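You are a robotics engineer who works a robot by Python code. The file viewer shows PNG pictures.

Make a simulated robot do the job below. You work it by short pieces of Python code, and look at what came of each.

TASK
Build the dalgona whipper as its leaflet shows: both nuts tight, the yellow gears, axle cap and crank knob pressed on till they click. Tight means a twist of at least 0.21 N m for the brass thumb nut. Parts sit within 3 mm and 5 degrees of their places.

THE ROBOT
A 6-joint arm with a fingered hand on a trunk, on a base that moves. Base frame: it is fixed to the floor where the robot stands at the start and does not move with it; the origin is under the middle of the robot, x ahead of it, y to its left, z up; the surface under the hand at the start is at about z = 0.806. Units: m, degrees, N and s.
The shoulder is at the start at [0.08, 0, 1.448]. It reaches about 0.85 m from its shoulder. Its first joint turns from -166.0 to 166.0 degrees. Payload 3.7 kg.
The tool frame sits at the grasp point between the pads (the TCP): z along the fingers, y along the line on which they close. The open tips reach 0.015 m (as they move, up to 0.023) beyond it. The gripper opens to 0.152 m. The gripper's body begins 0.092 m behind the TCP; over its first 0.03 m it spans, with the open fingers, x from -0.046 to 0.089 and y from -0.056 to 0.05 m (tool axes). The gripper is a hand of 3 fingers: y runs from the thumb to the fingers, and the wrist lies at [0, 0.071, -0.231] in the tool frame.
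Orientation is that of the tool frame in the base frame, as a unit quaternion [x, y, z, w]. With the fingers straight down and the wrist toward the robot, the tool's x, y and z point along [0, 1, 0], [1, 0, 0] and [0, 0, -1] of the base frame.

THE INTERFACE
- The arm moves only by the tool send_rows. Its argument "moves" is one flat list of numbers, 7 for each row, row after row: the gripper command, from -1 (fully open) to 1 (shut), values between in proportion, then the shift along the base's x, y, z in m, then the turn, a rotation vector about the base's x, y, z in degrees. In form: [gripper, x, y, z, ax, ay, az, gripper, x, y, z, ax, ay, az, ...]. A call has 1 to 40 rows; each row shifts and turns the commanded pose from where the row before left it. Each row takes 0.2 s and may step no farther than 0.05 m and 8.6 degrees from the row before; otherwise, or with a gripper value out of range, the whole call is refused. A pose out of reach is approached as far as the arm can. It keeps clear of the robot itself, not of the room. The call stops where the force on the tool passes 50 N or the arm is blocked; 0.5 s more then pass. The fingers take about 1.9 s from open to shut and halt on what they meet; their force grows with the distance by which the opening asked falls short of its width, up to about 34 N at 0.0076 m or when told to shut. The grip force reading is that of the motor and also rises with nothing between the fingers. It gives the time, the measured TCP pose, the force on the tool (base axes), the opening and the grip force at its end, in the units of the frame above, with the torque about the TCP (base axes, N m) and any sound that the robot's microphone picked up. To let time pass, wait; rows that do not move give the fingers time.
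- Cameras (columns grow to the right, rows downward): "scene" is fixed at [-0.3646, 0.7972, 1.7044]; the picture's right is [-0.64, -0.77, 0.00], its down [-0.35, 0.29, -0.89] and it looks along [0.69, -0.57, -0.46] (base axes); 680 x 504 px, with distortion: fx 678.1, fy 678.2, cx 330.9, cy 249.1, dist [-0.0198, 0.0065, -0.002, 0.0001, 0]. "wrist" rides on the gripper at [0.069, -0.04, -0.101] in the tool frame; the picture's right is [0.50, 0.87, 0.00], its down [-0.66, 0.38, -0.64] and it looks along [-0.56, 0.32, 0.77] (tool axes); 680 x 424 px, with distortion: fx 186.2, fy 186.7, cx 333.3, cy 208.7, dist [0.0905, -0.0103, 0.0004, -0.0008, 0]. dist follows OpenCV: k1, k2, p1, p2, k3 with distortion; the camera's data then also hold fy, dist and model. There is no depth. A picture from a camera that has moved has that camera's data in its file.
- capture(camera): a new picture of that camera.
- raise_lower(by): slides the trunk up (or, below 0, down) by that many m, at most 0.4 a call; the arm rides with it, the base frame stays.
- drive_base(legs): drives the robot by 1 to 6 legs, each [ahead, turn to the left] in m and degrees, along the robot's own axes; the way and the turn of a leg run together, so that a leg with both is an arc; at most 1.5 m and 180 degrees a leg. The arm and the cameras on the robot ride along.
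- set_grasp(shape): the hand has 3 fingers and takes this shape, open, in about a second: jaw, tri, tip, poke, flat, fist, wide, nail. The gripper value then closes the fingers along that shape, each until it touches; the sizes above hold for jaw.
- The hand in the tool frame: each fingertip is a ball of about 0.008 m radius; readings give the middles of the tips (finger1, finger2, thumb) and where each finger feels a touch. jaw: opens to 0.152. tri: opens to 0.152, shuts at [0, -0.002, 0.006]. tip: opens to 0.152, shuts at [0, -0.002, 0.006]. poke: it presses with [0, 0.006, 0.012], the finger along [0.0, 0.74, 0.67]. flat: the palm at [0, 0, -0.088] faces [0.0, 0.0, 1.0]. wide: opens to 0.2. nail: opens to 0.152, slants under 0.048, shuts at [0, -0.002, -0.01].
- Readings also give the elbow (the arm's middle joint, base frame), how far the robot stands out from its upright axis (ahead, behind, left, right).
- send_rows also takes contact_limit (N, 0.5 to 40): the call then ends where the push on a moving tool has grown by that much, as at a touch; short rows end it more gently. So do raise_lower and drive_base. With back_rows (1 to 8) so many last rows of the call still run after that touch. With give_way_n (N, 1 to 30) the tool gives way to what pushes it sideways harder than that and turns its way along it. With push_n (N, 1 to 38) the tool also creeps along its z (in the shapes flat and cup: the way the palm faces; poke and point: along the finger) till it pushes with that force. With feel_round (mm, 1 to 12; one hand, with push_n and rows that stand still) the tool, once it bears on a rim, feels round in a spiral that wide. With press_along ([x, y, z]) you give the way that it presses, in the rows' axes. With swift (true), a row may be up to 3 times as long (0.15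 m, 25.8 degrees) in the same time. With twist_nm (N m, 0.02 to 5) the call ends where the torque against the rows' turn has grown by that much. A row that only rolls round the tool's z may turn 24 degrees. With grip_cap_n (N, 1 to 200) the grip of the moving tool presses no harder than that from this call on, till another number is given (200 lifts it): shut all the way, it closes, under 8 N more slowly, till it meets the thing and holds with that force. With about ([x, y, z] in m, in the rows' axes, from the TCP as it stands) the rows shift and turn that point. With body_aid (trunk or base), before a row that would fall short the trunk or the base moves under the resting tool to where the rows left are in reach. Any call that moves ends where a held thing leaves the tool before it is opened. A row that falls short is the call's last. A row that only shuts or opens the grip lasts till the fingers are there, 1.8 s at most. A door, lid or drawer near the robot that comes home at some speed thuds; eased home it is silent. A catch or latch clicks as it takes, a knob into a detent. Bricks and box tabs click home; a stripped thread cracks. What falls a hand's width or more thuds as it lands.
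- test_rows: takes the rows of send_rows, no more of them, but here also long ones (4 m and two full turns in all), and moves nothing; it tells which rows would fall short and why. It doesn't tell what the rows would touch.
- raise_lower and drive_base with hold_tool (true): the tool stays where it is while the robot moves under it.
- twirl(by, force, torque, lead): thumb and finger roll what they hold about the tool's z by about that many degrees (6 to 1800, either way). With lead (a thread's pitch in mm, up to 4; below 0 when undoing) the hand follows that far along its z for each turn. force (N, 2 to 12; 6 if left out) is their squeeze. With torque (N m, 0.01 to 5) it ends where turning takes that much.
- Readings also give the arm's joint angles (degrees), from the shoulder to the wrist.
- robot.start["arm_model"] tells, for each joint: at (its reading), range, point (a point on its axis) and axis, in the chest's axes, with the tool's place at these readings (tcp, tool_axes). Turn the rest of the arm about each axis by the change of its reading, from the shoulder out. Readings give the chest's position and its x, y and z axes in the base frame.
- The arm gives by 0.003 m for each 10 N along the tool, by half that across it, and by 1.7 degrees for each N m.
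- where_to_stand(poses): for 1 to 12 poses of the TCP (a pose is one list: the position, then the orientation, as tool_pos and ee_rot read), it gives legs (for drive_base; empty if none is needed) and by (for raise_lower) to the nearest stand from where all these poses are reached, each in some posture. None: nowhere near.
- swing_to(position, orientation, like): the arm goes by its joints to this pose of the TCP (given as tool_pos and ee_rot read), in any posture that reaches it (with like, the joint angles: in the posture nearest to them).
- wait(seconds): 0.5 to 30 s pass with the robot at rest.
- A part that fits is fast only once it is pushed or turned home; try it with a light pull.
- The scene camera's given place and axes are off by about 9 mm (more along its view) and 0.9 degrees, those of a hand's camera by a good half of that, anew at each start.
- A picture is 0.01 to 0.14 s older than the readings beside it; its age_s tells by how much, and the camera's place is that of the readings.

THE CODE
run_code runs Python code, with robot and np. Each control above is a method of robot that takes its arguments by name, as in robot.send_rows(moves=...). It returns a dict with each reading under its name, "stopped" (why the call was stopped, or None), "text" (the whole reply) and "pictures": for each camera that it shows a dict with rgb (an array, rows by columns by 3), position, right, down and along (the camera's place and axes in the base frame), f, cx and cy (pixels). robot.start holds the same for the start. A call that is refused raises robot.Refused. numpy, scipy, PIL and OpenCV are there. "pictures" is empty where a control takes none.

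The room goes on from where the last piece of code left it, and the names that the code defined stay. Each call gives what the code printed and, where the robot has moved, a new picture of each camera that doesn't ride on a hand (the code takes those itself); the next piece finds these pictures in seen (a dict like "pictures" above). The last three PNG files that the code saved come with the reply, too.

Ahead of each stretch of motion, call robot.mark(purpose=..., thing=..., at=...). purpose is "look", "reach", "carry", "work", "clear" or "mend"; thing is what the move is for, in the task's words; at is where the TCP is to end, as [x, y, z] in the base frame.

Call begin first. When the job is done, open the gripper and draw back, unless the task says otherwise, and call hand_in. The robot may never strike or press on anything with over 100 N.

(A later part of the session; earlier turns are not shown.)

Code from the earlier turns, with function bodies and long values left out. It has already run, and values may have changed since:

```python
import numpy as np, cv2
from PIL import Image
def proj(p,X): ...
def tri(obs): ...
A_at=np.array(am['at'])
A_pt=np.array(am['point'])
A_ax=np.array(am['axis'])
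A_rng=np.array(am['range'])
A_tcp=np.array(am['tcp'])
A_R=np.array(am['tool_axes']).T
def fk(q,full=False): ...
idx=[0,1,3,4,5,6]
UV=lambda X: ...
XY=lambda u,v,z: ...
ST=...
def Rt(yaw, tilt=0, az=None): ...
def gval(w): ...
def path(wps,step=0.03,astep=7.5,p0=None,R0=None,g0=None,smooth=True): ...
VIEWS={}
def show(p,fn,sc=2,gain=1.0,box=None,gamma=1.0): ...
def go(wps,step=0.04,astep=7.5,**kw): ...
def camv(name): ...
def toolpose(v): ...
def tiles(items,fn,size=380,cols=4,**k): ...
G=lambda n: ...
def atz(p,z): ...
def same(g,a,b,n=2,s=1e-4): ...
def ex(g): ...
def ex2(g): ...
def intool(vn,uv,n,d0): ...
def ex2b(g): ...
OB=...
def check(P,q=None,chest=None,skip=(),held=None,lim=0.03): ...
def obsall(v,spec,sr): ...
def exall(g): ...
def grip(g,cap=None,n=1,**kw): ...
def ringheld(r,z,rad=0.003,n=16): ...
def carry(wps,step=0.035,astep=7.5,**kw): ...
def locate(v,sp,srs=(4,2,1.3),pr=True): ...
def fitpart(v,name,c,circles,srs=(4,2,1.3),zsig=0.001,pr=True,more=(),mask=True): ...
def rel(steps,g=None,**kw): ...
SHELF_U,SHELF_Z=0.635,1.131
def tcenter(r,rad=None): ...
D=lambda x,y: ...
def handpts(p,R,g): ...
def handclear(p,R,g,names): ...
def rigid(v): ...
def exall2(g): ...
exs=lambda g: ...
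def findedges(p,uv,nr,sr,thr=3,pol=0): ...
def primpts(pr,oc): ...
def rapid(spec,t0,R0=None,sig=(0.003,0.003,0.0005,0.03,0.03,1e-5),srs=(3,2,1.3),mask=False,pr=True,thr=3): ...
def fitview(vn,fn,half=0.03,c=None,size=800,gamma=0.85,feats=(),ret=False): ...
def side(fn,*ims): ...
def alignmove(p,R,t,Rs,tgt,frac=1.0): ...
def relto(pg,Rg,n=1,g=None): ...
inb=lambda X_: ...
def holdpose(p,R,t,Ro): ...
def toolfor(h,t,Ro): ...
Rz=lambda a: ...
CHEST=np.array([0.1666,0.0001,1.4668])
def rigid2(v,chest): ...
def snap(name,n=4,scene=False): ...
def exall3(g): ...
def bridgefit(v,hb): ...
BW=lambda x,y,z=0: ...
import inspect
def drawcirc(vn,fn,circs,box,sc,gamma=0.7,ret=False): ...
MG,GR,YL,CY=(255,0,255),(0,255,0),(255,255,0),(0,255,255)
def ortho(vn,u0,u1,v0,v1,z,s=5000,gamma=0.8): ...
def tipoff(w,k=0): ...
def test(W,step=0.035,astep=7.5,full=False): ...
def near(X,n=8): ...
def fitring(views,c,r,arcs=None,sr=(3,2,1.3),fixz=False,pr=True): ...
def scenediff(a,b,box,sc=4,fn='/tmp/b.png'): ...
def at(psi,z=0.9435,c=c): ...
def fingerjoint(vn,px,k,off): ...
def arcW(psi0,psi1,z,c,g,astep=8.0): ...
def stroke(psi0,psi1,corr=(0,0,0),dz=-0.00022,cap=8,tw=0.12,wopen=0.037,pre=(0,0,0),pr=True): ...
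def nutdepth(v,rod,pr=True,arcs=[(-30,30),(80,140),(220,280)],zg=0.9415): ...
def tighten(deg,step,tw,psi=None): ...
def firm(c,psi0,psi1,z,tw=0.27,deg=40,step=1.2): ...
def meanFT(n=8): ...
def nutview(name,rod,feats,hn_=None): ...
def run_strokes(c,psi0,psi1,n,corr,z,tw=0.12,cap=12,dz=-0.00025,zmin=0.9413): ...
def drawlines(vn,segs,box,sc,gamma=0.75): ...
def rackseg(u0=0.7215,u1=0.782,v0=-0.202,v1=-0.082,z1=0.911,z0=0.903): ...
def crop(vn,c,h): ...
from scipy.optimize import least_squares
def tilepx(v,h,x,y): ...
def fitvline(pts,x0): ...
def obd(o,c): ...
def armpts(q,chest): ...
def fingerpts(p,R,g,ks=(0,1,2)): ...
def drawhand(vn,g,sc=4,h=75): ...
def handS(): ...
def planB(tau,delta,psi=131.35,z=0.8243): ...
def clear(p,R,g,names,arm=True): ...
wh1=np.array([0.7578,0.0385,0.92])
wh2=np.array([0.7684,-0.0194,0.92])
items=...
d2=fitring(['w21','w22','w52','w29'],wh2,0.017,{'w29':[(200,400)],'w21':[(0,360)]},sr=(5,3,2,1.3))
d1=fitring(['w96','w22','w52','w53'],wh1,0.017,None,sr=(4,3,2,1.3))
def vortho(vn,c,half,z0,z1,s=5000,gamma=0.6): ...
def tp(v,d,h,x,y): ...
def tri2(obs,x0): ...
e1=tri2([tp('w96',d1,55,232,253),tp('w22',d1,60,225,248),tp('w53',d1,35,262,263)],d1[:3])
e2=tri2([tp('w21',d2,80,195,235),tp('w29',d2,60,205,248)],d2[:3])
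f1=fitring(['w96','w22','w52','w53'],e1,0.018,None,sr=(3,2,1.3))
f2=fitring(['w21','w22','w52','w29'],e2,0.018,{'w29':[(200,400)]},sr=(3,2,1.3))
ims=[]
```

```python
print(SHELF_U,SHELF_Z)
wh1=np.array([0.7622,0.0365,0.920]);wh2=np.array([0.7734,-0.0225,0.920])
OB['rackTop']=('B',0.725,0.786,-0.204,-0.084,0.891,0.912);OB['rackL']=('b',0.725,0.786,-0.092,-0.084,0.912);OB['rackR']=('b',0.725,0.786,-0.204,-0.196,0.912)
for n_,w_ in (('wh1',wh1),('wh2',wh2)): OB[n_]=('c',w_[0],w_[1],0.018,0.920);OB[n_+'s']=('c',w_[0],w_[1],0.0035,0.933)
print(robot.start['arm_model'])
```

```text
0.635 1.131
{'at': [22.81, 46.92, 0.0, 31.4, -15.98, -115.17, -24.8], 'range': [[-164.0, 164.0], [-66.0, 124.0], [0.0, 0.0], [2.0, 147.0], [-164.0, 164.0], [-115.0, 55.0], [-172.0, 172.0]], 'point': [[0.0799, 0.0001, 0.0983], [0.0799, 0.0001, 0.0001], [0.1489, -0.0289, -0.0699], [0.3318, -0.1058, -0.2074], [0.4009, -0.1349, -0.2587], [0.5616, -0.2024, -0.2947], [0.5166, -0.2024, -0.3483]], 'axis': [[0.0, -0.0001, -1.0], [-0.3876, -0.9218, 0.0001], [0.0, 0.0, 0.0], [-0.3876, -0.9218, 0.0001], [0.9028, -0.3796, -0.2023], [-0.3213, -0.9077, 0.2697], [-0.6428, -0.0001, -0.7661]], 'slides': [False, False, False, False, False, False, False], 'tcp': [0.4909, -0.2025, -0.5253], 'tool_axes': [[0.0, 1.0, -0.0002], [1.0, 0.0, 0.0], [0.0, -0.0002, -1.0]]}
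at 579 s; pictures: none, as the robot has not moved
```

```python
AXN=[A_ax[i]/np.linalg.norm(A_ax[i]) if i!=2 else None for i in range(7)]
KM=[np.array([[0,-a[2],a[1]],[a[2],0,-a[0]],[-a[1],a[0],0]]) if a is not None else None for a in AXN];KM2=[k@k if k is not None else None for k in KM];I3=np.eye(3)
def fkJ(q):
    R=I3;t=np.zeros(3);P=[];A=[]
    for i in idx:
        P.append(R@A_pt[i]+t);A.append(R@AXN[i]);a=np.radians(q[i]-A_at[i]);Ri=I3+np.sin(a)*KM[i]+(1-np.cos(a))*KM2[i]
        t=t+R@(A_pt[i]-Ri@A_pt[i]);R=R@Ri
    p=R@A_tcp+t;P=np.array(P);A=np.array(A)
    return p,R@A_R,np.vstack([np.cross(A,p-P).T,A.T*0.2])
def logR(M):
    v=np.array([M[2,1]-M[1,2],M[0,2]-M[2,0],M[1,0]-M[0,1]])/2;s=np.linalg.norm(v);c_=(np.trace(M)-1)/2
    return v*(np.arctan2(s,c_)/s) if s>1e-9 else v
def ikf(p,R,q0,chest,it=40):
    q=np.array(q0,float);tg=np.array(p)-chest
    for k in range(it):
        pp,RR,J=fkJ(q);e=np.r_[tg-pp,logR(R@RR.T)*0.2];n=np.linalg.norm(e)
        if n<2e-5: break
        d=np.linalg.solve(J.T@J+np.eye(6)*(1e-6+n*n*0.1),J.T@e);m=np.abs(d).max();q[idx]+=np.degrees(d*min(1,0.5/m))
    return q,n*100
ik=lambda p,R,q0,chest=None: ikf(p,R,q0,np.array(chest))
def margin(q): return np.minimum(q-A_rng[:,0],A_rng[:,1]-q)[idx].min()
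def allik(p,R,chest,n=40,mmin=-15):
    rng=np.random.default_rng(0);S=[]
    for k in range(n):
        q0=np.array([rng.uniform(-70,50),rng.uniform(-20,50),0,rng.uniform(40,130),rng.uniform(-170,170),rng.uniform(-110,50),rng.uniform(-170,170)])
        q,e=ikf(p,R,q0,chest,60);q=(q+180)%360-180
        if e<0.01 and margin(q)>mmin and not any(np.abs(q-s).max()<1 for s in S): S.append(q)
    return S
UP={'U2':(71.35,1),'UT':(191.35,2),'U1':(311.35,0)}
def pinchoff(opt,r=0.0283):
    a=np.radians((30,150,270)[UP[opt][1]]);return np.array([-0.5*r*np.cos(a),-0.5*r*np.sin(a),0.006])
def wpose(opt,c,th,dyaw=0,r=0.0283):
    R=Rz(dyaw)@Rt(UP[opt][0],th,191.35);return np.array(c)-R@pinchoff(opt,r),R
for ch in ([0.1666,0,1.4668],[0.08,0,1.4668],[0.0,0,1.4668],[0.0,0,1.38]):
  for opt in UP:
    for nm,cc,th in (('grasp',wh1,62),('lift',wh1+[0,0,0.106],80)):
        p_,R_=wpose(opt,cc,th);print(ch[0],ch[2],opt,nm,[list(q[idx].round(0).astype(int)) for q in allik(p_,R_,np.array(ch),24)].__repr__().replace('np.int64(','').replace(')',''))
```

```text
0.1666 1.4668 U2 grasp [[-11, 6, 80, 137, 54, 154], [-11, 6, 80, -43, -54, -26]]
0.1666 1.4668 U2 lift [[-10, -2, 97, 133, 49, 161], [-10, -2, 97, -46, -49, -19]]
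0.1666 1.4668 UT grasp [[2, 5, 58, 160, -41, 18], [2, 5, 58, -20, 41, -162]]
0.1666 1.4668 UT lift [[2, 1, 71, 164, -50, 17], [2, 1, 71, -16, 50, -163]]
0.1666 1.4668 U1 grasp [[10, 10, 74, -131, 69, -173], [10, 10, 74, 49, -69, 7]]
0.1666 1.4668 U1 lift [[12, 3, 92, -121, 68, -179], [12, 3, 92, 59, -68, 1]]
0.08 1.4668 U2 grasp [[-8, 23, 55, 134, 47, 160], [-8, 23, 55, -46, -47, -20]]
0.08 1.4668 U2 lift [[-8, 13, 79, 133, 44, 163], [-8, 13, 79, -47, -44, -17]]
0.08 1.4668 UT grasp []
0.08 1.4668 UT lift [[2, 19, 46, 166, -57, 14], [2, 19, 46, -14, 57, -166]]
0.08 1.4668 U1 grasp [[8, 29, 44, -127, 61, 179], [8, 29, 44, 53, -61, -1]]
0.08 1.4668 U1 lift [[10, 18, 72, -120, 63, 177], [10, 18, 72, 60, -63, -3]]
0.0 1.4668 U2 grasp []
0.0 1.4668 U2 lift [[-7, 30, 52, 124, 37, 173], [-7, 30, 52, -56, -37, -7]]
0.0 1.4668 UT grasp []
0.0 1.4668 UT lift []
0.0 1.4668 U1 grasp []
0.0 1.4668 U1 lift [[8, 37, 38, -112, 55, 163], [8, 37, 38, 68, -55, -17], [8, 58, -11, -91, 49, 129]]
0.0 1.38 U2 grasp [[-7, 37, 49, 139, 52, 151], [-7, 37, 49, -41, -52, -29]]
0.0 1.38 U2 lift [[-7, 28, 75, 140, 51, 152], [-7, 28, 75, -40, -51, -28]]
0.0 1.38 UT grasp [[1, 36, 28, 160, -40, 18], [1, 36, 28, -20, 40, -162]]
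0.0 1.38 UT lift [[1, 29, 50, 164, -43, 18], [1, 29, 50, -16, 43, -161]]
0.0 1.38 U1 grasp [[7, 45, 32, -129, 63, -176], [7, 62, -5, -117, 51, 163], [7, 45, 32, 51, -63, 4], [7, 62, -5, 63, -51, -17]]
0.0 1.38 U1 lift [[8, 33, 65, -124, 66, -174], [8, 33, 65, 56, -66, 6]]
at 579 s; pictures: none, as the robot has not moved
```

```python
def shelfclear(p,R,g,q):
    S=[(c_,r_,'f') for c_,r_ in fingerpts(p,R,g)]+[(c_,r_,'a%d'%i) for i,(c_,r_) in enumerate(armpts(q,CHEST))];b=(9,None)
    for c_,r_,n_ in S:
        u,v,z=UV(c_);d=np.linalg.norm([max(SHELF_U-u,0),max(SHELF_Z-z,0)])-r_
        if d<b[0]: b=(round(d*1000,1)/1000,n_,UV(c_).round(3))
    return b
q0=np.array([-11,6,0,80,-43,-54,-26.]);gw=gval(0.0406)
for th in (55,60,65,70,75,80):
    p_,R_=wpose('U2',wh1+[0,0,0.0005],th);S=fingerpts(p_,R_,gw,ks=(0,2))
    rc=sorted((round((obd(OB['rackTop'],c_)-r_)*1000,1),i%11) for i,(c_,r_) in enumerate(S))[:6]
    out=[]
    for lift in (0.08,0.09,0.105):
        p_,R_=wpose('U2',wh1+[0,0,lift],th);q,e=ikf(p_,R_,q0,CHEST);out.append((lift,)+shelfclear(p_,R_,gw,q))
    print(th,[(float(a),b) for a,b in rc]);print('     ',[(o[0],float(o[1]),o[2]) for o in out])
```

```text
55 [(-0.0, 10), (-0.0, 10), (1.0, 9), (2.8, 9), (5.0, 8), (5.7, 8)]
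      [(0.08, -0.0205, 'a17'), (0.09, -0.0251, 'a14'), (0.105, -0.0327, 'a14')]
60 [(-0.0, 10), (-0.0, 10), (0.1, 9), (1.8, 9), (3.6, 8), (3.7, 8)]
      [(0.08, -0.0058, 'a17'), (0.09, -0.0111, 'a14'), (0.105, -0.0219, 'a14')]
65 [(-0.7, 9), (-0.0, 10), (-0.0, 10), (0.8, 9), (1.7, 8), (2.3, 8)]
      [(0.08, 0.0096, 'a17'), (0.09, 0.0033, 'a14'), (0.105, -0.0083, 'a14')]
70 [(-1.6, 9), (-0.4, 8), (-0.2, 9), (-0.0, 10), (-0.0, 10), (0.8, 7)]
      [(0.08, 0.0251, 'a17'), (0.09, 0.016, 'a5'), (0.105, 0.001, 'a5')]
75 [(-2.5, 8), (-2.5, 9), (-1.8, 7), (-1.2, 9), (-0.0, 10), (-0.0, 10)]
      [(0.08, 0.034, 'f'), (0.09, 0.024, 'f'), (0.105, 0.009, 'f')]
80 [(-4.6, 8), (-4.3, 7), (-3.4, 9), (-2.3, 9), (-0.5, 8), (-0.0, 10)]
      [(0.08, 0.0373, 'f'), (0.09, 0.0273, 'f'), (0.105, 0.0123, 'f')]
at 579 s; pictures: none, as the robot has not moved
```

```python
bA=np.array([0.4288,0.2149,0.932]);bB=np.array([0.4183,0.2563,0.932])
def bodygap(q,chest):
    """how far the arm stays ahead of the chest (x), for parts near the column"""
    p,R,pts=fk(q,True);L=[(pts[3]+chest,0.06)]+armpts(q,chest)
    return min((c_[0]-r_-chest[0]+0.066) if abs(c_[1]-chest[1])<0.16 else 1 for c_,r_ in L)
print('ref',bodygap(np.array([-23.7,-21.8,0,128.1,-38.7,-88.1,-111.5]),CHEST),bodygap(np.array([2.8,-22.2,0,101.5,-38.1,-61,-109.3]),CHEST))
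for ch in (CHEST,np.array([0.10,0,1.4668])):
  for hole,nm in ((bA,'A'),(bB,'B')):
    for dy in (-20,0,20,40,60,80,100):
        out=[]
        q=np.array([-10,-2,0,97,-46,-49,-19.]);c0=wh1+XY(-0.15,0,0.11)
        for s in np.linspace(0,1,12):
            p_,R_=wpose('U2',c0*(1-s)+(hole+[0,0,0.125])*s,76,dy*s);q,e=ikf(p_,R_,q,ch)
        out.append((q[idx].round(0).astype(int).tolist(),round(margin(q)),round(bodygap(q,ch),3),round(e,2)))
        for s in np.linspace(0,1,6):
            p_,R_=wpose('U2',hole+[0,0,0.125-0.117*s],76-10*s,dy);q,e=ikf(p_,R_,q,ch)
        out.append((q[idx].round(0).astype(int).tolist(),round(margin(q)),round(bodygap(q,ch),3),round(e,2)))
        print(ch[0],nm,dy,str(out).replace('np.float64',''))
```

```text
ref -0.00036840572839222374 -0.010481349721928601
0.1666 A -20 [([-94, 2, 103, -60, -143, 29], -28, (0.082), (0.0)), ([-90, 2, 86, -37, -128, 47], -13, (0.086), (0.0))]
0.1666 A 0 [([-101, -10, 116, -64, -131, 19], -16, (0.072), (0.0)), ([-95, -10, 98, -45, -118, 33], -3, (0.086), (0.0))]
0.1666 A 20 [([-103, -24, 126, -63, -115, 14], 0, (0.067), (0.0)), ([-96, -21, 107, -50, -102, 22], 13, (0.087), (0.0))]
0.1666 A 40 [([-91, -38, 132, -59, -83, 5], 15, (0.099), (0.0)), ([-83, -32, 113, -54, -73, 6], 34, (0.068), (0.0))]
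0.1666 A 60 [([-27, -42, 134, 7, -32, -84], 13, (-0.093), (0.0)), ([-38, -36, 114, -20, -27, -59], 30, (-0.048), (0.0))]
0.1666 A 80 [([2, -30, 129, 50, -65, -137], 18, (-0.052), (0.0)), ([-8, -28, 111, 44, -47, -143], 29, (-0.041), (0.0))]
0.1666 A 100 [([3, -15, 120, 57, -84, -145], 27, (0.029), (0.0)), ([-3, -16, 104, 51, -68, -160], 12, (0.023), (0.0))]
0.1666 B -20 [([-96, 9, 94, -58, -143, 33], -28, (0.077), (0.0)), ([-92, 9, 77, -35, -127, 50], -12, (0.083), (0.0))]
0.1666 B 0 [([-101, -3, 109, -64, -132, 20], -17, (0.071), (0.0)), ([-97, -3, 91, -45, -119, 34], -4, (0.083), (0.0))]
0.1666 B 20 [([-103, -16, 121, -64, -116, 12], -1, (0.064), (0.0)), ([-98, -15, 102, -50, -105, 21], 10, (0.084), (0.0))]
0.1666 B 40 [([-95, -30, 129, -60, -90, 3], 18, (0.09), (0.0)), ([-89, -26, 109, -53, -80, 7], 35, (0.085), (0.0))]
0.1666 B 60 [([-58, -38, 132, -34, -43, -35], 15, (-0.012), (0.0)), ([-60, -32, 112, -42, -41, -28], 34, (0.012), (0.0))]
0.1666 B 80 [([-18, -30, 130, 38, -51, -121], 17, (-0.05), (0.0)), ([-27, -27, 111, 28, -35, -120], 36, (-0.027), (0.0))]
0.1666 B 100 [([-9, -17, 121, 53, -75, -138], 26, (0.021), (0.0)), ([-15, -17, 104, 47, -58, -151], 21, (0.022), (0.0))]
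0.1 A -20 [([-82, 2, 103, -63, -132, 21], -17, (0.093), (0.0)), ([-78, 3, 85, -44, -120, 36], -5, (0.097), (0.0))]
0.1 A 0 [([-84, -11, 116, -64, -117, 11], -2, (0.083), (0.0)), ([-79, -9, 97, -50, -106, 22], 9, (0.082), (0.0))]
0.1 A 20 [([-79, -24, 126, -60, -94, 2], 21, (0.065), (0.0)), ([-73, -20, 106, -53, -85, 7], 30, (0.061), (0.0))]
0.1 A 40 [([-52, -33, 131, -44, -54, -23], 16, (-0.012), (0.0)), ([-52, -28, 111, -47, -51, -19], 36, (0.007), (0.0))]
0.1 A 60 [([-13, -30, 129, 24, -43, -103], 18, (-0.05), (0.0)), ([-21, -26, 110, 10, -31, -96], 37, (-0.026), (0.0))]
0.1 A 80 [([1, -18, 122, 48, -67, -132], 25, (0.017), (0.0)), ([-5, -17, 104, 43, -51, -142], 30, (0.02), (0.0))]
0.1 A 100 [([2, -4, 110, 57, -84, -144], 28, (0.096), (0.0)), ([-2, -5, 94, 50, -69, -159], 13, (0.089), (0.0))]
0.1 B -20 [([-85, 9, 94, -61, -134, 25], -19, (0.094), (0.0)), ([-81, 10, 76, -41, -120, 40], -5, (0.1), (0.0))]
0.1 B 0 [([-87, -4, 110, -64, -120, 12], -5, (0.086), (0.0)), ([-83, -3, 91, -49, -109, 24], 6, (0.088), (0.0))]
0.1 B 20 [([-84, -17, 122, -61, -99, 3], 16, (0.079), (0.0)), ([-79, -14, 102, -53, -90, 10], 25, (0.077), (0.0))]
0.1 B 40 [([-66, -28, 128, -51, -66, -14], 19, (0.034), (0.0)), ([-64, -23, 108, -50, -61, -11], 39, (0.042), (0.0))]
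0.1 B 60 [([-32, -29, 129, -1, -40, -75], 18, (-0.027), (0.0)), ([-37, -24, 109, -15, -33, -64], 38, (-0.001), (0.0))]
0.1 B 80 [([-12, -19, 123, 41, -58, -123], 24, (0.011), (0.0)), ([-18, -17, 104, 34, -43, -129], 43, (0.021), (0.0))]
0.1 B 100 [([-7, -6, 112, 53, -77, -139], 33, (0.087), (0.0)), ([-11, -6, 95, 48, -62, -152], 20, (0.083), (0.0))]
at 579 s; pictures: none, as the robot has not moved
```

```python
WL=0.110
def whiskpts(c): return [(np.array(c)+[0,0,-dz],r_) for dz,r_ in ((0.097,0.013),(0.085,0.0135),(0.07,0.01),(0.05,0.004),(0.02,0.015),(0.004,0.018))]
def evalpath(keys,q,g,held=True,names=None,step=0.03):
    """keys: (pinch point, theta, dyaw)"""
    mm=99;bg=1;sc=1;oc=(1,None);L=0;n_=0
    for a,b in zip(keys[:-1],keys[1:]):
        d=np.linalg.norm(np.array(b[0])-a[0]);L+=d;n=max(1,int(np.ceil(max(d/step,abs(b[1]-a[1])/5,abs(b[2]-a[2])/6))))
        for s in np.linspace(0,1,n+1)[1:]:
            c_=np.array(a[0])*(1-s)+np.array(b[0])*s;p_,R_=wpose('U2',c_,a[1]+(b[1]-a[1])*s,a[2]+(b[2]-a[2])*s);q,e=ikf(p_,R_,q,CHEST)
            mm=min(mm,margin(q) if e<0.05 else -50);bg=min(bg,bodygap(q,CHEST));n_+=1
            S=fingerpts(p_,R_,g)+armpts(q,CHEST)
            for x_,r_ in S:
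                u,v,z=UV(x_);sc=min(sc,np.linalg.norm([max(SHELF_U-u,0),max(v-0.25,0),max(SHELF_Z-z,0)])-r_)
            if names:
                for x_,r_ in S+(whiskpts(c_) if held else []):
                    for nm in names:
                        dd=obd(OB[nm],x_)-r_
                        if dd<oc[0]: oc=(round(float(dd),4),nm,n_)
    return dict(m=round(float(mm),1),body=round(float(bg),3),shelf=round(float(sc),4),ob=oc,L=round(float(L),3),q=q[idx].round(0).astype(int).tolist()),q
qL,_=ikf(*wpose('U2',wh1+[0,0,0.105],75),q0,CHEST)
for hole,dyE,w_ in ((bB,33,wh1),(bA,24,wh2)):
  c1=w_+[0,0,0.106];c2=w_+XY(-0.06,0.01,0.108)
  for mid,dm in (((0.58,0.20,1.06),5),((0.56,0.24,1.06),12),((0.55,0.2,1.06),5),((0.53,0.25,1.06),15),((0.56,0.16,1.06),0),((0.53,0.20,1.06),10)):
    keys=[(c1,75,0),(c2,75,0),(mid,75,dm),(hole+[0,0,0.128],75,dyE)]
    print(dyE,mid,dm,evalpath(keys,qL,gw,names=['axle','nutL','nutR'])[0])
```

```text
33 (0.58, 0.2, 1.06) 5 {'m': 13.5, 'body': 0.043, 'shelf': -0.0031, 'ob': (0.0335, 'nutL', 16), 'L': 0.44, 'q': [-100, -25, 128, -61, -101, 5]}
33 (0.56, 0.24, 1.06) 12 {'m': 13.5, 'body': 0.041, 'shelf': -0.0022, 'ob': (0.0335, 'nutL', 17), 'L': 0.455, 'q': [-100, -25, 128, -61, -101, 5]}
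33 (0.55, 0.2, 1.06) 5 {'m': 13.5, 'body': 0.035, 'shelf': -0.0015, 'ob': (0.0335, 'nutL', 16), 'L': 0.431, 'q': [-100, -25, 128, -61, -101, 5]}
33 (0.53, 0.25, 1.06) 15 {'m': 13.5, 'body': 0.033, 'shelf': -0.0004, 'ob': (0.0335, 'nutL', 17), 'L': 0.45, 'q': [-100, -25, 128, -61, -101, 5]}
33 (0.56, 0.16, 1.06) 0 {'m': 13.5, 'body': 0.033, 'shelf': -0.0011, 'ob': (0.0335, 'nutL', 16), 'L': 0.424, 'q': [-100, -25, 128, -61, -101, 5]}
33 (0.53, 0.2, 1.06) 10 {'m': 13.5, 'body': 0.025, 'shelf': -0.0003, 'ob': (0.0335, 'nutL', 17), 'L': 0.426, 'q': [-100, -25, 128, -61, -101, 5]}
24 (0.58, 0.2, 1.06) 5 {'m': 4.3, 'body': 0.03, 'shelf': -0.004, 'ob': (0.0418, 'axle', 17), 'L': 0.475, 'q': [-102, -26, 129, -62, -111, 11]}
24 (0.56, 0.24, 1.06) 12 {'m': 4.3, 'body': 0.026, 'shelf': -0.0026, 'ob': (0.0416, 'axle', 12), 'L': 0.501, 'q': [-102, -26, 129, -62, -111, 11]}
24 (0.55, 0.2, 1.06) 5 {'m': 4.3, 'body': 0.02, 'shelf': -0.0004, 'ob': (0.0409, 'axle', 12), 'L': 0.462, 'q': [-102, -26, 129, -62, -111, 11]}
24 (0.53, 0.25, 1.06) 15 {'m': 4.3, 'body': 0.016, 'shelf': -0.0005, 'ob': (0.0382, 'axle', 13), 'L': 0.499, 'q': [-102, -26, 129, -62, -111, 11]}
24 (0.56, 0.16, 1.06) 0 {'m': 4.3, 'body': 0.018, 'shelf': -0.0011, 'ob': (0.0336, 'axle', 16), 'L': 0.445, 'q': [-102, -26, 129, -62, -111, 11]}
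24 (0.53, 0.2, 1.06) 10 {'m': 4.3, 'body': 0.007, 'shelf': -0.0002, 'ob': (0.0405, 'axle', 16), 'L': 0.454, 'q': [-102, -26, 129, -62, -111, 11]}
at 579 s; pictures: none, as the robot has not moved
```

```python
az=191.35
ro=0.034;go_=gval(2*(ro-0.008))
def WP(c_,th,dy=0,g=None,r=0.0283,step=None):
    p_,R_=wpose('U2',c_,th,dy,r);return (p_,R_,g) if step is None else (p_,R_,g,step)
Wa=[((0.475,0.22,1.0),Rt(158,14,200),gval(0.048)),((0.56,0.13,0.985),Rt(122,34,az),go_),WP(wh1+XY(-0.085,0.012,0.04),54,0,go_,ro),WP(wh1+XY(-0.025,0,0.018),60,0,go_,ro,0.025)]
Wa[2]=(Wa[2][0],Rt(85,54,az),go_)
Wb=[WP(wh1+[0,0,0.001],60,0,go_,ro),WP(wh1+[0,0,0.02],60,0,gw),WP(wh1+[0,0,0.075],72,0,gw),WP(wh1+[0,0,0.106],75,0,gw),WP(wh1+XY(-0.13,0.04,0.106),75,0,gw),WP((0.55,0.2,1.06),75,6,gw),WP(bB+[0,0,0.128],75,33,gw),WP(bB+[0,0,0.012],66,33,gw)]
test(Wa,0.04);check(path(Wa,0.04),chest=CHEST,lim=0.02,skip=['mat','table'])
test(Wa+Wb,0.2,30);check(path(Wa+Wb,0.02),chest=CHEST,lim=0.012,skip=['mat','table'])
```

```text
18 rows: every row is in reach
fingertips at the last pose, as now bent (base frame): [[0.734, 0.059, 0.939], [0.761, 0.038, 0.978], [0.745, 0.008, 0.939]]
rows 18 joint margin (np.float64(17.4), 3, 'j6') end q [-10.   2.  90. -39. -61. -32.]
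   {'rackTop/finger': (0.0175, 18), 'rackL/finger': (0.0175, 18), 'wh1/finger': (0.0189, 18), 'wh2/finger': (0.0193, 18), 'axle/finger': (0.0194, 6)}
16 rows: every row is in reach
fingertips at the last pose, as now bent (base frame): [[0.4, 0.276, 0.943], [0.431, 0.271, 0.984], [0.437, 0.239, 0.943]]
rows 60 joint margin (np.float64(13.5), 54, 'j6') end q [-94. -22. 108. -53. -91.  12.]
   {'rackTop/finger': (0.0005, 24), 'rackL/finger': (0.0005, 24), 'wh2/finger': (0.0012, 24), 'wh1/finger': (0.003, 24), 'bushA/finger': (0.0041, 60), 'bushB/finger': (0.0041, 60), 'shelf/finger': (0.008, 30), 'shelf/arm': (0.0097, 30), 'br10/finger': (0.0103, 60), 'br9/finger': (0.0104, 60), 'br11/finger': (0.0109, 60), 'br7/finger': (0.0115, 60), 'br8/finger': (0.0115, 60), 'br6/finger': (0.0116, 60)}
at 579 s; pictures: scene
```

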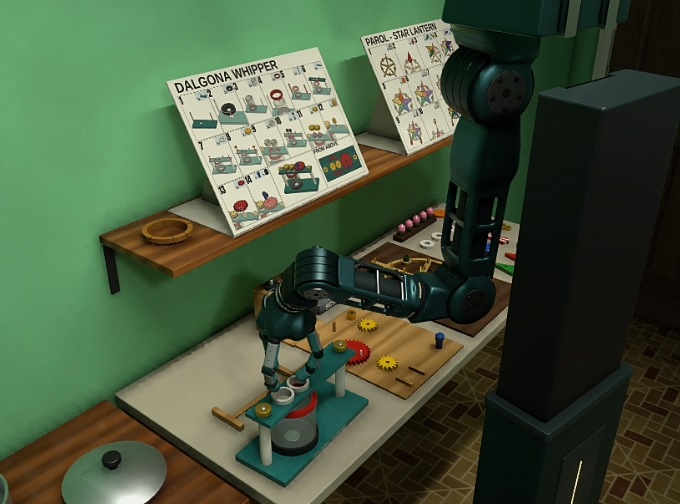

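```python
robot.mark(purpose='reach',thing='whisk',at=list(wpose('U2',wh1,60)[0]))
r=go(Wa,0.04);print(r['fingertips'])
snap('w102',scene=True);p,R=toolpose('w102');print(p-Wa[-1][0],np.degrees(logR(R@Wa[-1][1].T)))
im=drawlines('w102',rackseg(0.725,0.786,-0.204,-0.084,0.912,0.891),(0,0,680,424),2);Image.fromarray(im).save('/tmp/a.png')
drawcirc('w102','/tmp/b.png',[(wh1,0.018,MG),(wh1-[0,0,0.008],0.018,GR),(wh1+[0,0,0.013],0.0035,YL),(wh2,0.018,MG),(wh2-[0,0,0.008],0.018,GR),(wh2+[0,0,0.013],0.0035,YL)],(220,120,420,240),7,gamma=0.6)
```

```text
t 582.9 p [0.7405 0.0336 0.9562] yaw 71.94 tilt 59.81 F [-0.3, 0.6, 0.4] T [0.0, 0.0, 0.01] w 0.0504 gf 0.1 q [-10.7, 1.8, 0.0, 90.4, -38.9, -60.8, -32.7] STOP: None
   > joints allow a turn about the tool's z of: [240.0, -90.0]
[[0.0291, 0.0168, 0.0061], [-0.0287, 0.0172, 0.0071], [0.0, -0.0337, 0.006]]
[-0.0003  0.0023  0.0001] [-0.153   0.0327  0.4891]
at 583 s; pictures: scene, a.png, b.png
```

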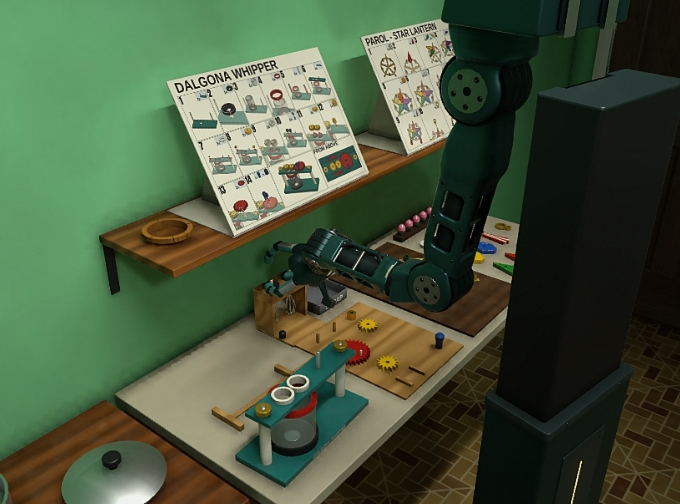

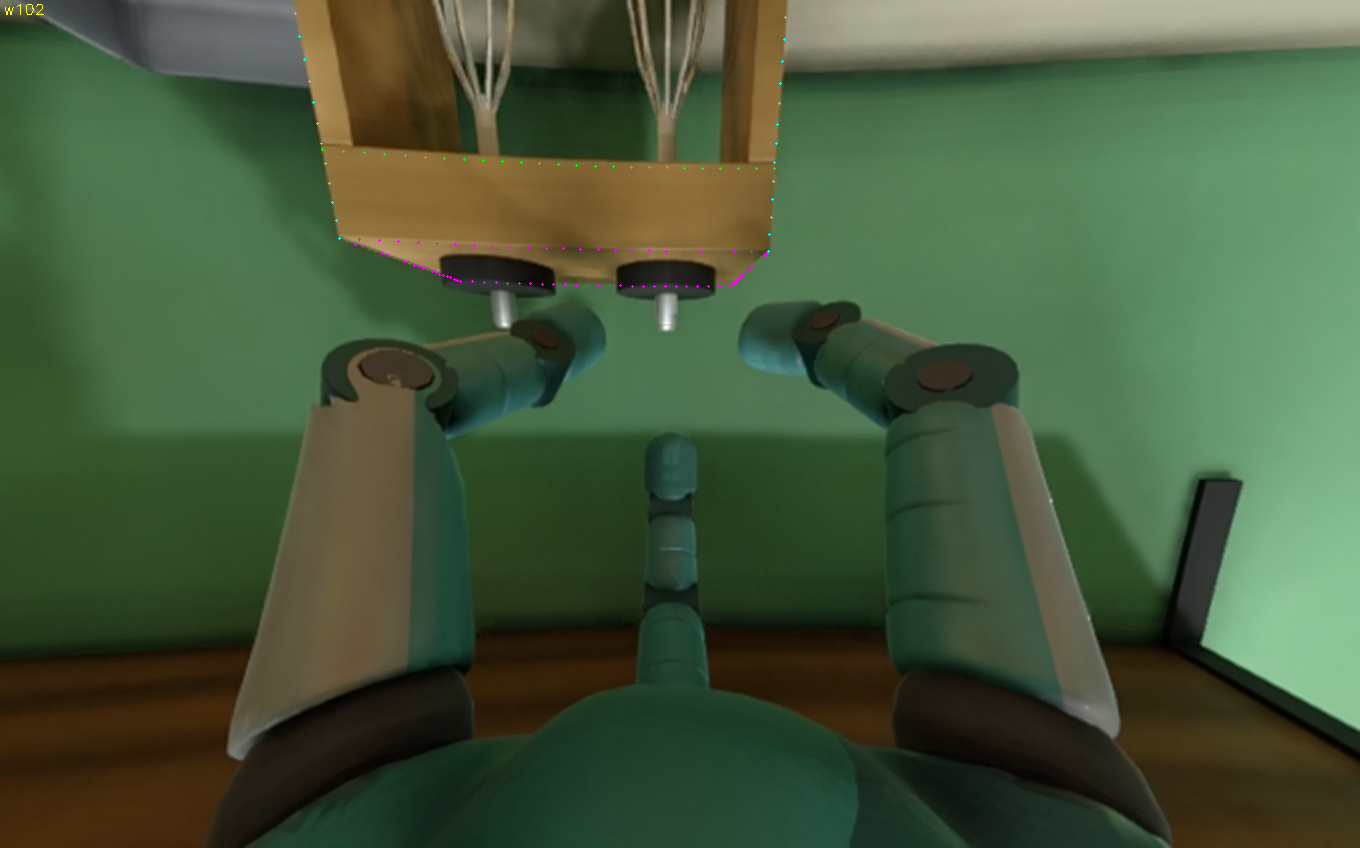

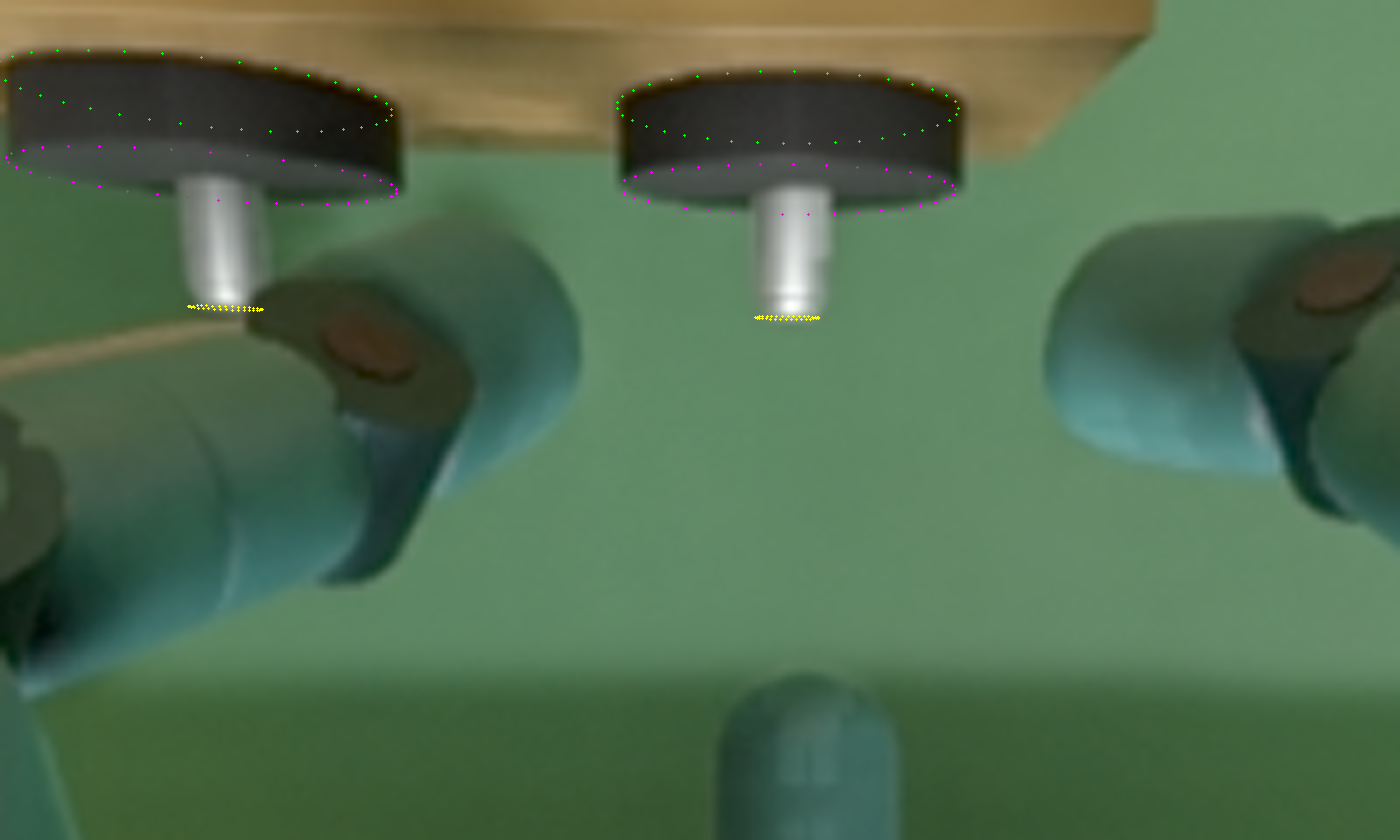

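```python
DM=[('c',0,0.018,[(100,260)]),('c',-0.008,0.018,[(-80,80)]),('s',-0.007,-0.001,0.018),('s',0.003,0.011,0.0038)]
t,_=rapid({'w102':DM},wh1,sig=(0.001,0.001,0.001,1e-5,1e-5,1e-5),srs=(2,1.3));print(UV(t));w1=t.copy()
t2,_=rapid({'w102':DM},wh2,sig=(0.001,0.001,0.001,1e-5,1e-5,1e-5),srs=(2,1.3));print(UV(t2))
def mid(r=None):
    f=np.array((r or ST['last'])['fingertips']);return (f[0]+f[2])/2
Rg=wpose('U2',wh1,60)[1];m_=pinchoff('U2',0.0337)
tg=np.array(XY(UV(w1)[0]-0.0013,UV(w1)[1],0.922))
W=[(tg+XY(-0.006,0,0.012)-Rg@m_,Rg,None),(tg+[0,0,0.004]-Rg@m_,Rg,None,0.006)]
r=go(W,0.012,contact_limit=3)
snap('w103');p,R=toolpose('w103')
t,_=rapid({'w103':DM},w1,sig=(0.001,0.001,0.001,1e-5,1e-5,1e-5),srs=(2,1.3));f=np.array(r['fingertips'])
print('tips rel disc top',UV(p+R@f[0])-UV(t),UV(p+R@f[2])-UV(t),'mid',UV(p+R@m_)-UV(t))
fitview('w103','/tmp/a.png',0.05,size=1000,gamma=0.6)
```

```text
fit [0.7601 0.0365 0.9201] axis [0. 0. 1.] yaw 0.00 sd [0.4  0.1  0.09 0.01 0.01 0.01] [('w102', 'c', 22, 0.24), ('w102', 'c', 22, 0.11), ('w102', 's', 24, 0.19), ('w102', 's', 13, 0.19)]
[ 0.7525 -0.1139  0.9201]
fit [ 0.7716 -0.0216  0.9201] axis [0. 0. 1.] yaw -0.00 sd [0.39 0.09 0.08 0.01 0.01 0.01] [('w102', 'c', 19, 0.13), ('w102', 'c', 22, 0.11), ('w102', 's', 24, 0.18), ('w102', 's', 22, 0.24)]
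[ 0.7523 -0.173   0.9201]
t 584.3 p [0.7637 0.0353 0.9442] yaw 71.40 tilt 59.91 F [-0.3, -0.6, -0.4] T [0.03, 0.01, 0.01] w 0.0504 gf 0.1 q [-10.5, 6.1, 0.0, 82.4, -40.5, -58.2, -29.7] STOP: None
   > joints allow a turn about the tool's z of: [240.0, -90.0]
fit [0.7603 0.0361 0.9204] axis [0. 0. 1.] yaw -0.00 sd [0.31 0.08 0.06 0.01 0.01 0.01] [('w103', 'c', 22, 0.26), ('w103', 'c', 22, 0.21), ('w103', 's', 24, 0.11), ('w103', 's', 10, 0.49)]
tips rel disc top [-0.      0.0282  0.0055] [-0.0002 -0.03    0.0058] mid [-0.0002 -0.0009  0.0057]
at 584 s; pictures: scene, a.png
```

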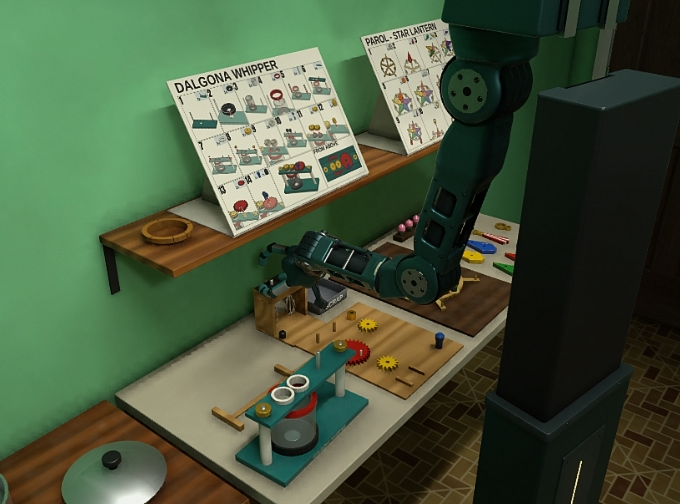

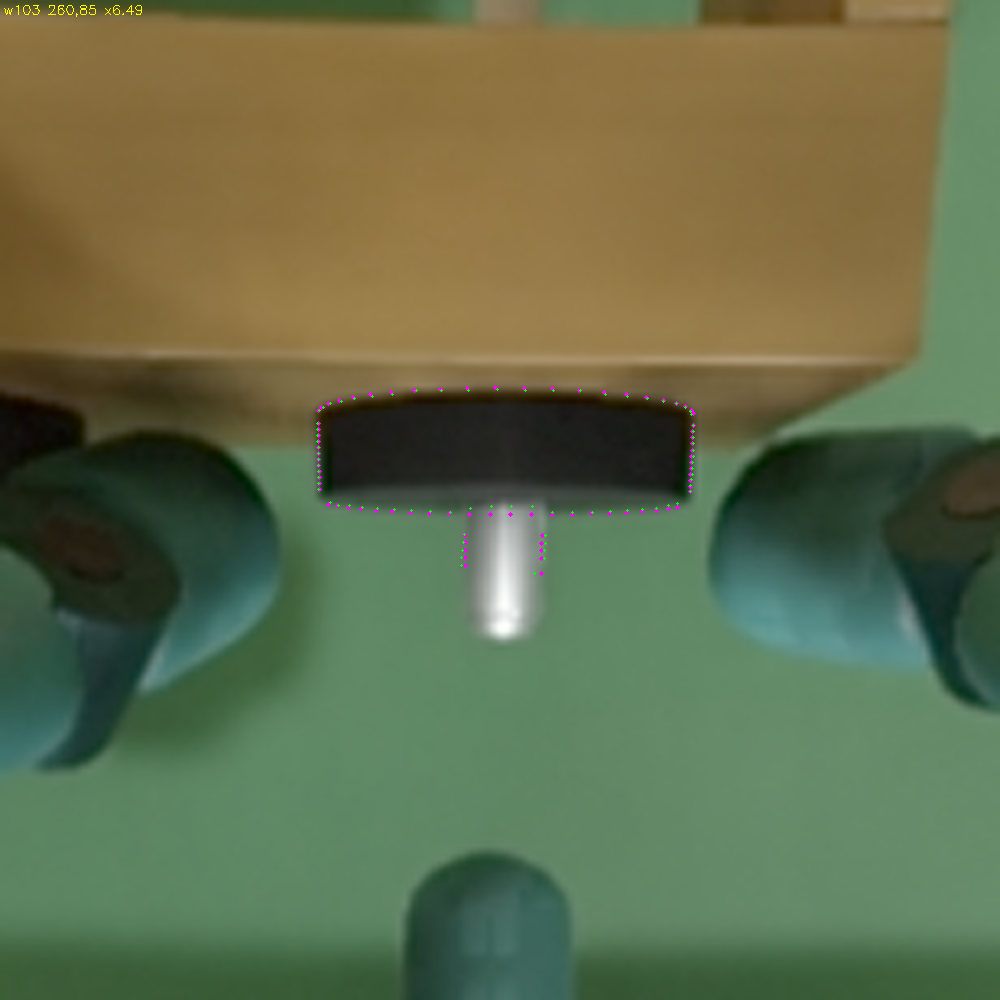

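```python
r=rel([tuple(XY(0,0.0008,-0.002)),(0,0,-0.0015),(0,0,-0.0015),(0,0,-0.0015)],contact_limit=3)
snap('w104',scene=True);p,R=toolpose('w104')
t,_=rapid({'w104':DM[:3]},w1,sig=(0.001,0.001,0.001,1e-5,1e-5,1e-5),srs=(2,1.3));f=np.array(r['fingertips'])
print('tips rel disc top',UV(p+R@f[0])-UV(t),UV(p+R@f[2])-UV(t),'touch',[UV(p+R@np.array(x)) for x in r.get('touch',[]) if x])
uv=proj(camv('Sw104'),t);a,b=int(uv[0]),int(uv[1])
side('/tmp/a.png',fitview('w104',None,0.05,size=800,gamma=0.6,ret=True),drawcirc('Sw104',None,[(t,0.018,MG),(p+R@f[0],0.009,YL),(p+R@f[2],0.009,YL)],(a-25,b-25,a+25,b+25),16,gamma=0.6,ret=True))
```

```text
t 585.9 p [0.7637 0.036  0.9382] yaw 71.53 tilt 59.88 F [0.6, -0.6, 0.6] T [0.0, -0.01, 0.02] w 0.0504 gf 0.0 q [-10.7, 6.3, 0.0, 81.1, -41.1, -57.5, -28.7] STOP: stopped in row 4: the force on the tool changed by as much as was asked; the commanded pose now lies on the row's line, as far along as the tool got
   > touch: [-, -, [0.0057, -0.036, 0.0151]]
   > joints allow a turn about the tool's z of: [240.0, -90.0]
   > stopped in row 4: the force on the tool changed by as much as was asked; the commanded pose now lies on the row's line, as far along as the tool got
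fit [0.7612 0.0363 0.9199] axis [0. 0. 1.] yaw 0.00 sd [0.35 0.09 0.06 0.01 0.01 0.01] [('w104', 'c', 22, 0.54), ('w104', 'c', 22, 0.28), ('w104', 's', 24, 0.15)]
tips rel disc top [-0.001   0.0291  0.0012] [-0.0011 -0.0291  0.0015] touch [array([ 0.7572, -0.1425,  0.9116])]
at 586 s; pictures: scene, a.png
```

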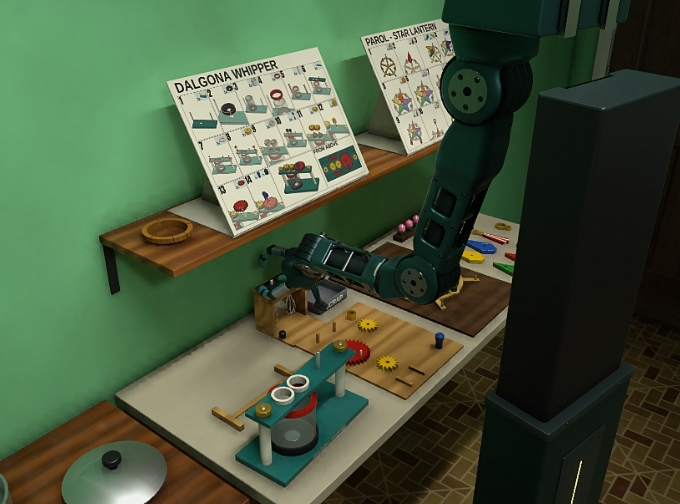

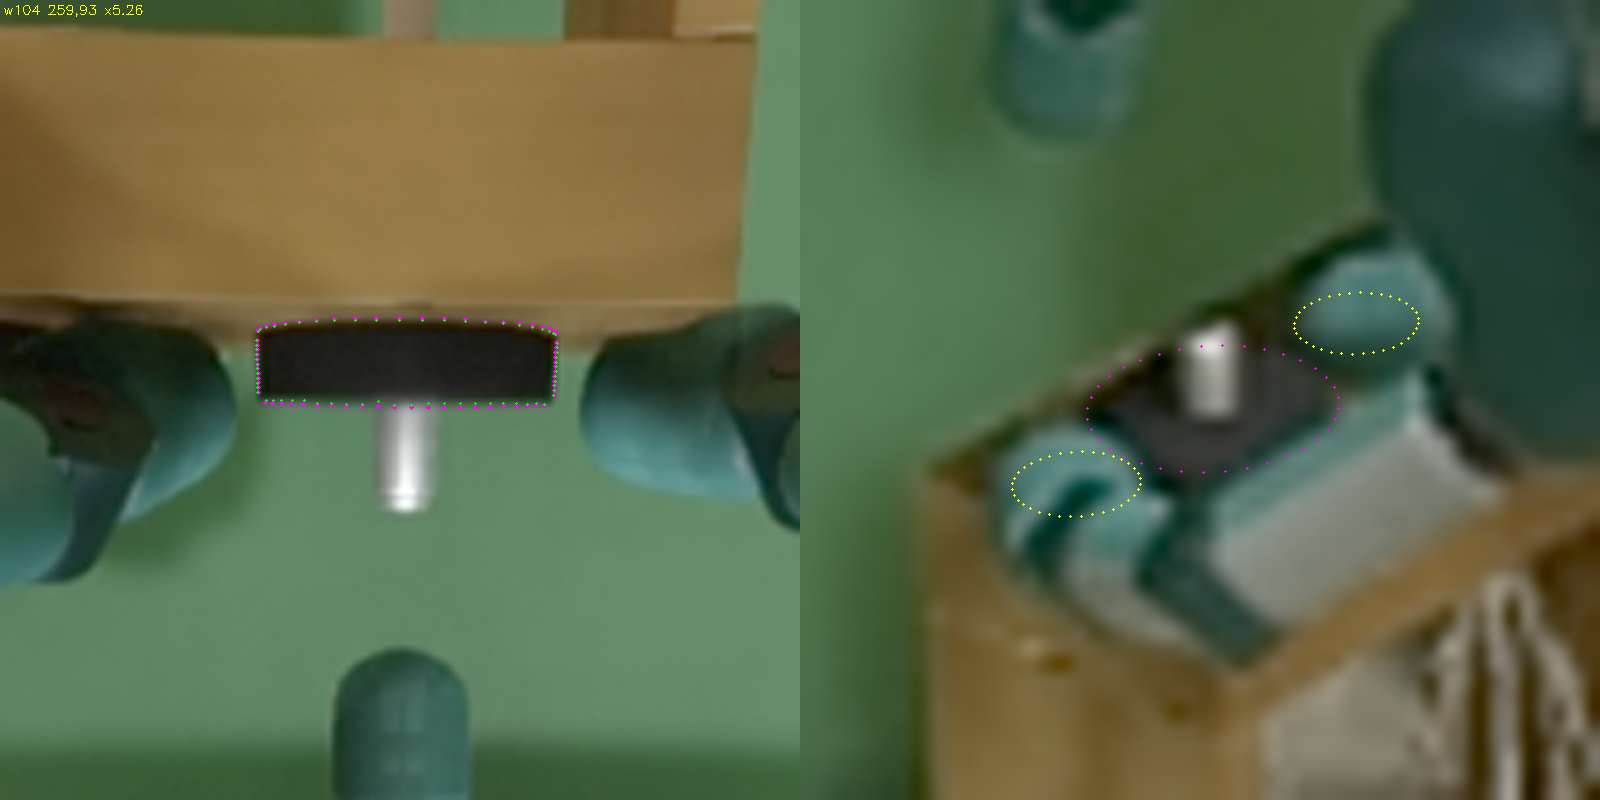

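```python
gp=gval(0.033)
r=rel([(0,0,-0.001,0,0,0,ST['g']),(0,0,-0.0008,0,0,0,gval(0.045)),(0,0,-0.0007,0,0,0,gval(0.040)),(0,0,0,0,0,0,gp),(0,0,0,0,0,0,gp),(0,0,0,0,0,0,gp)],grip_cap_n=10)
print(r['fingertips'])
snap('w105',scene=True);p,R=toolpose('w105')
t,_=rapid({'w105':DM[:2]+[DM[3]]},w1,sig=(0.001,0.001,0.001,1e-5,1e-5,1e-5),srs=(2,1.3));f=np.array(r['fingertips'])
print('tips rel disc top',UV(p+R@f[0])-UV(t),UV(p+R@f[2])-UV(t),'touch',[UV(p+R@np.array(x))-UV(t) for x in r.get('touch',[]) if x])
side('/tmp/a.png',fitview('w105',None,0.05,size=800,gamma=0.6,ret=True),drawcirc('Sw105',None,[(t,0.018,MG),(p+R@f[0],0.009,YL),(p+R@f[2],0.009,YL)],(a-25,b-25,a+25,b+25),16,gamma=0.6,ret=True))
```

```text
t 587.6 p [0.7628 0.038  0.936 ] yaw 71.40 tilt 59.91 F [-1.3, -0.4, 1.6] T [-0.04, 0.02, 0.01] w 0.0413 gf 10.4 q [-10.8, 6.4, 0.0, 80.4, -41.3, -57.2, -28.2] STOP: None
   > mean force: [-1.05, -0.01, 0.93]
   > touch: [[0.0222, 0.0073, 0.007], -, [0.0045, -0.0246, 0.0076]]
   > joints allow a turn about the tool's z of: [240.0, -90.0]
[[0.0227, 0.0124, 0.0055], [-0.0136, 0.0083, 0.0013], [0.0, -0.0279, 0.0055]]
fit [0.7627 0.0376 0.9195] axis [0. 0. 1.] yaw 0.00 sd [0.7  0.18 0.07 0.01 0.01 0.01] [('w105', 'c', 22, 0.31), ('w105', 'c', 22, 0.22), ('w105', 's', 15, 0.08)]
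tips rel disc top [-0.0017  0.0219  0.0018] [-0.002  -0.0243  0.0016] touch [array([-0.0015,  0.0173, -0.0008]), array([-0.0013, -0.0192, -0.0015])]
at 588 s; pictures: scene, a.png
```

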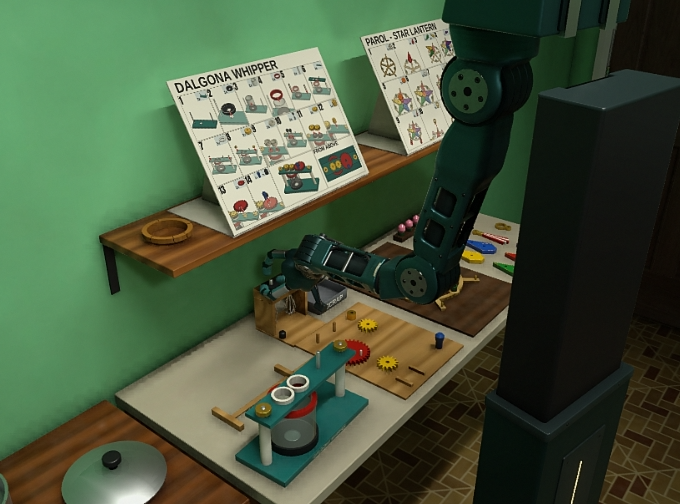

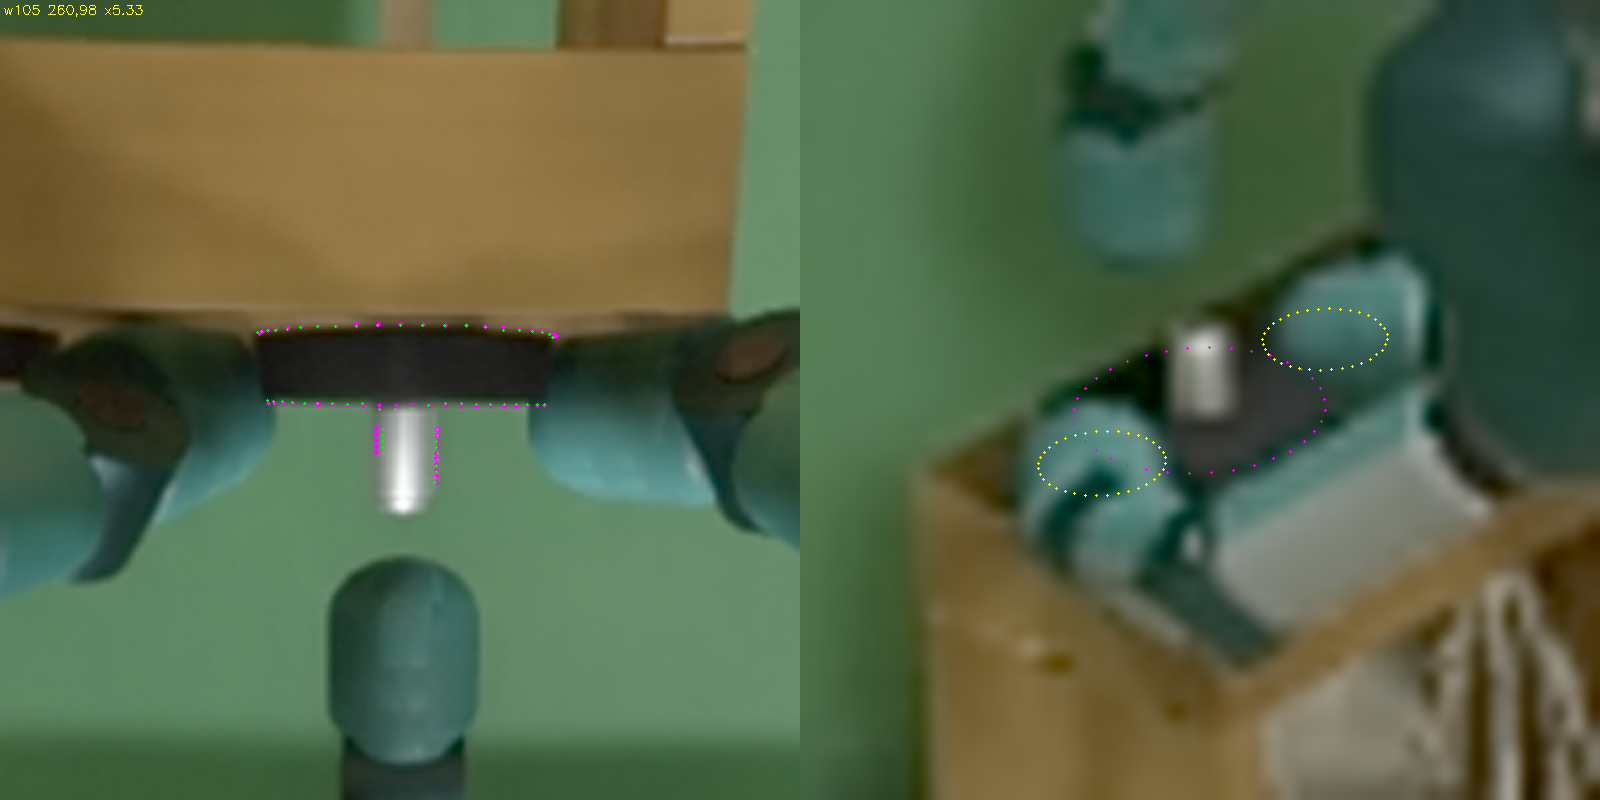

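```python
robot.mark(purpose='carry',thing='whisk',at=list(wpose('U2',bB+[0,0,0.012],66,33)[0]))
mo=mid();c0=p+R@mo;print(mo,c0,UV(c0))
def HP(c_,th,dy=0,step=None,g=None):
    R_=Rz(dy)@Rt(71.35,th,191.35);w=(np.array(c_)-R_@mo,R_,gp if g is None else g);return w if step is None else w+(step,)
r=go([HP(c0+[0,0,0.012],60,0,0.004),HP(c0+[0,0,0.032],63,0,0.006)],0.01,contact_limit=4)
print(r['fingertips'])
snap('w106',scene=True);show(VIEWS['w106'],'/tmp/a.png',3,box=(180,0,500,260),gamma=0.7)
```

```text
[ 0.0114 -0.0078  0.0055] [0.7611 0.0361 0.9211] [ 0.7533 -0.1144  0.9211]
t 589.7 p [0.7626 0.0359 0.9683] yaw 70.94 tilt 63.15 F [0.3, -0.6, -0.9] T [0.0, -0.02, -0.01] w 0.0358 gf 4.4 q [-10.5, 4.2, 0.0, 88.1, -39.7, -58.7, -30.1] STOP: None
   > touch: [[0.0234, 0.0073, 0.0142], -, [0.0043, -0.0221, 0.0077]]
   > joints allow a turn about the tool's z of: [240.0, -90.0]
[[0.0219, 0.0124, 0.006], [-0.0162, 0.0098, 0.0035], [0.0002, -0.0257, 0.006]]
at 590 s; pictures: scene, a.png
```

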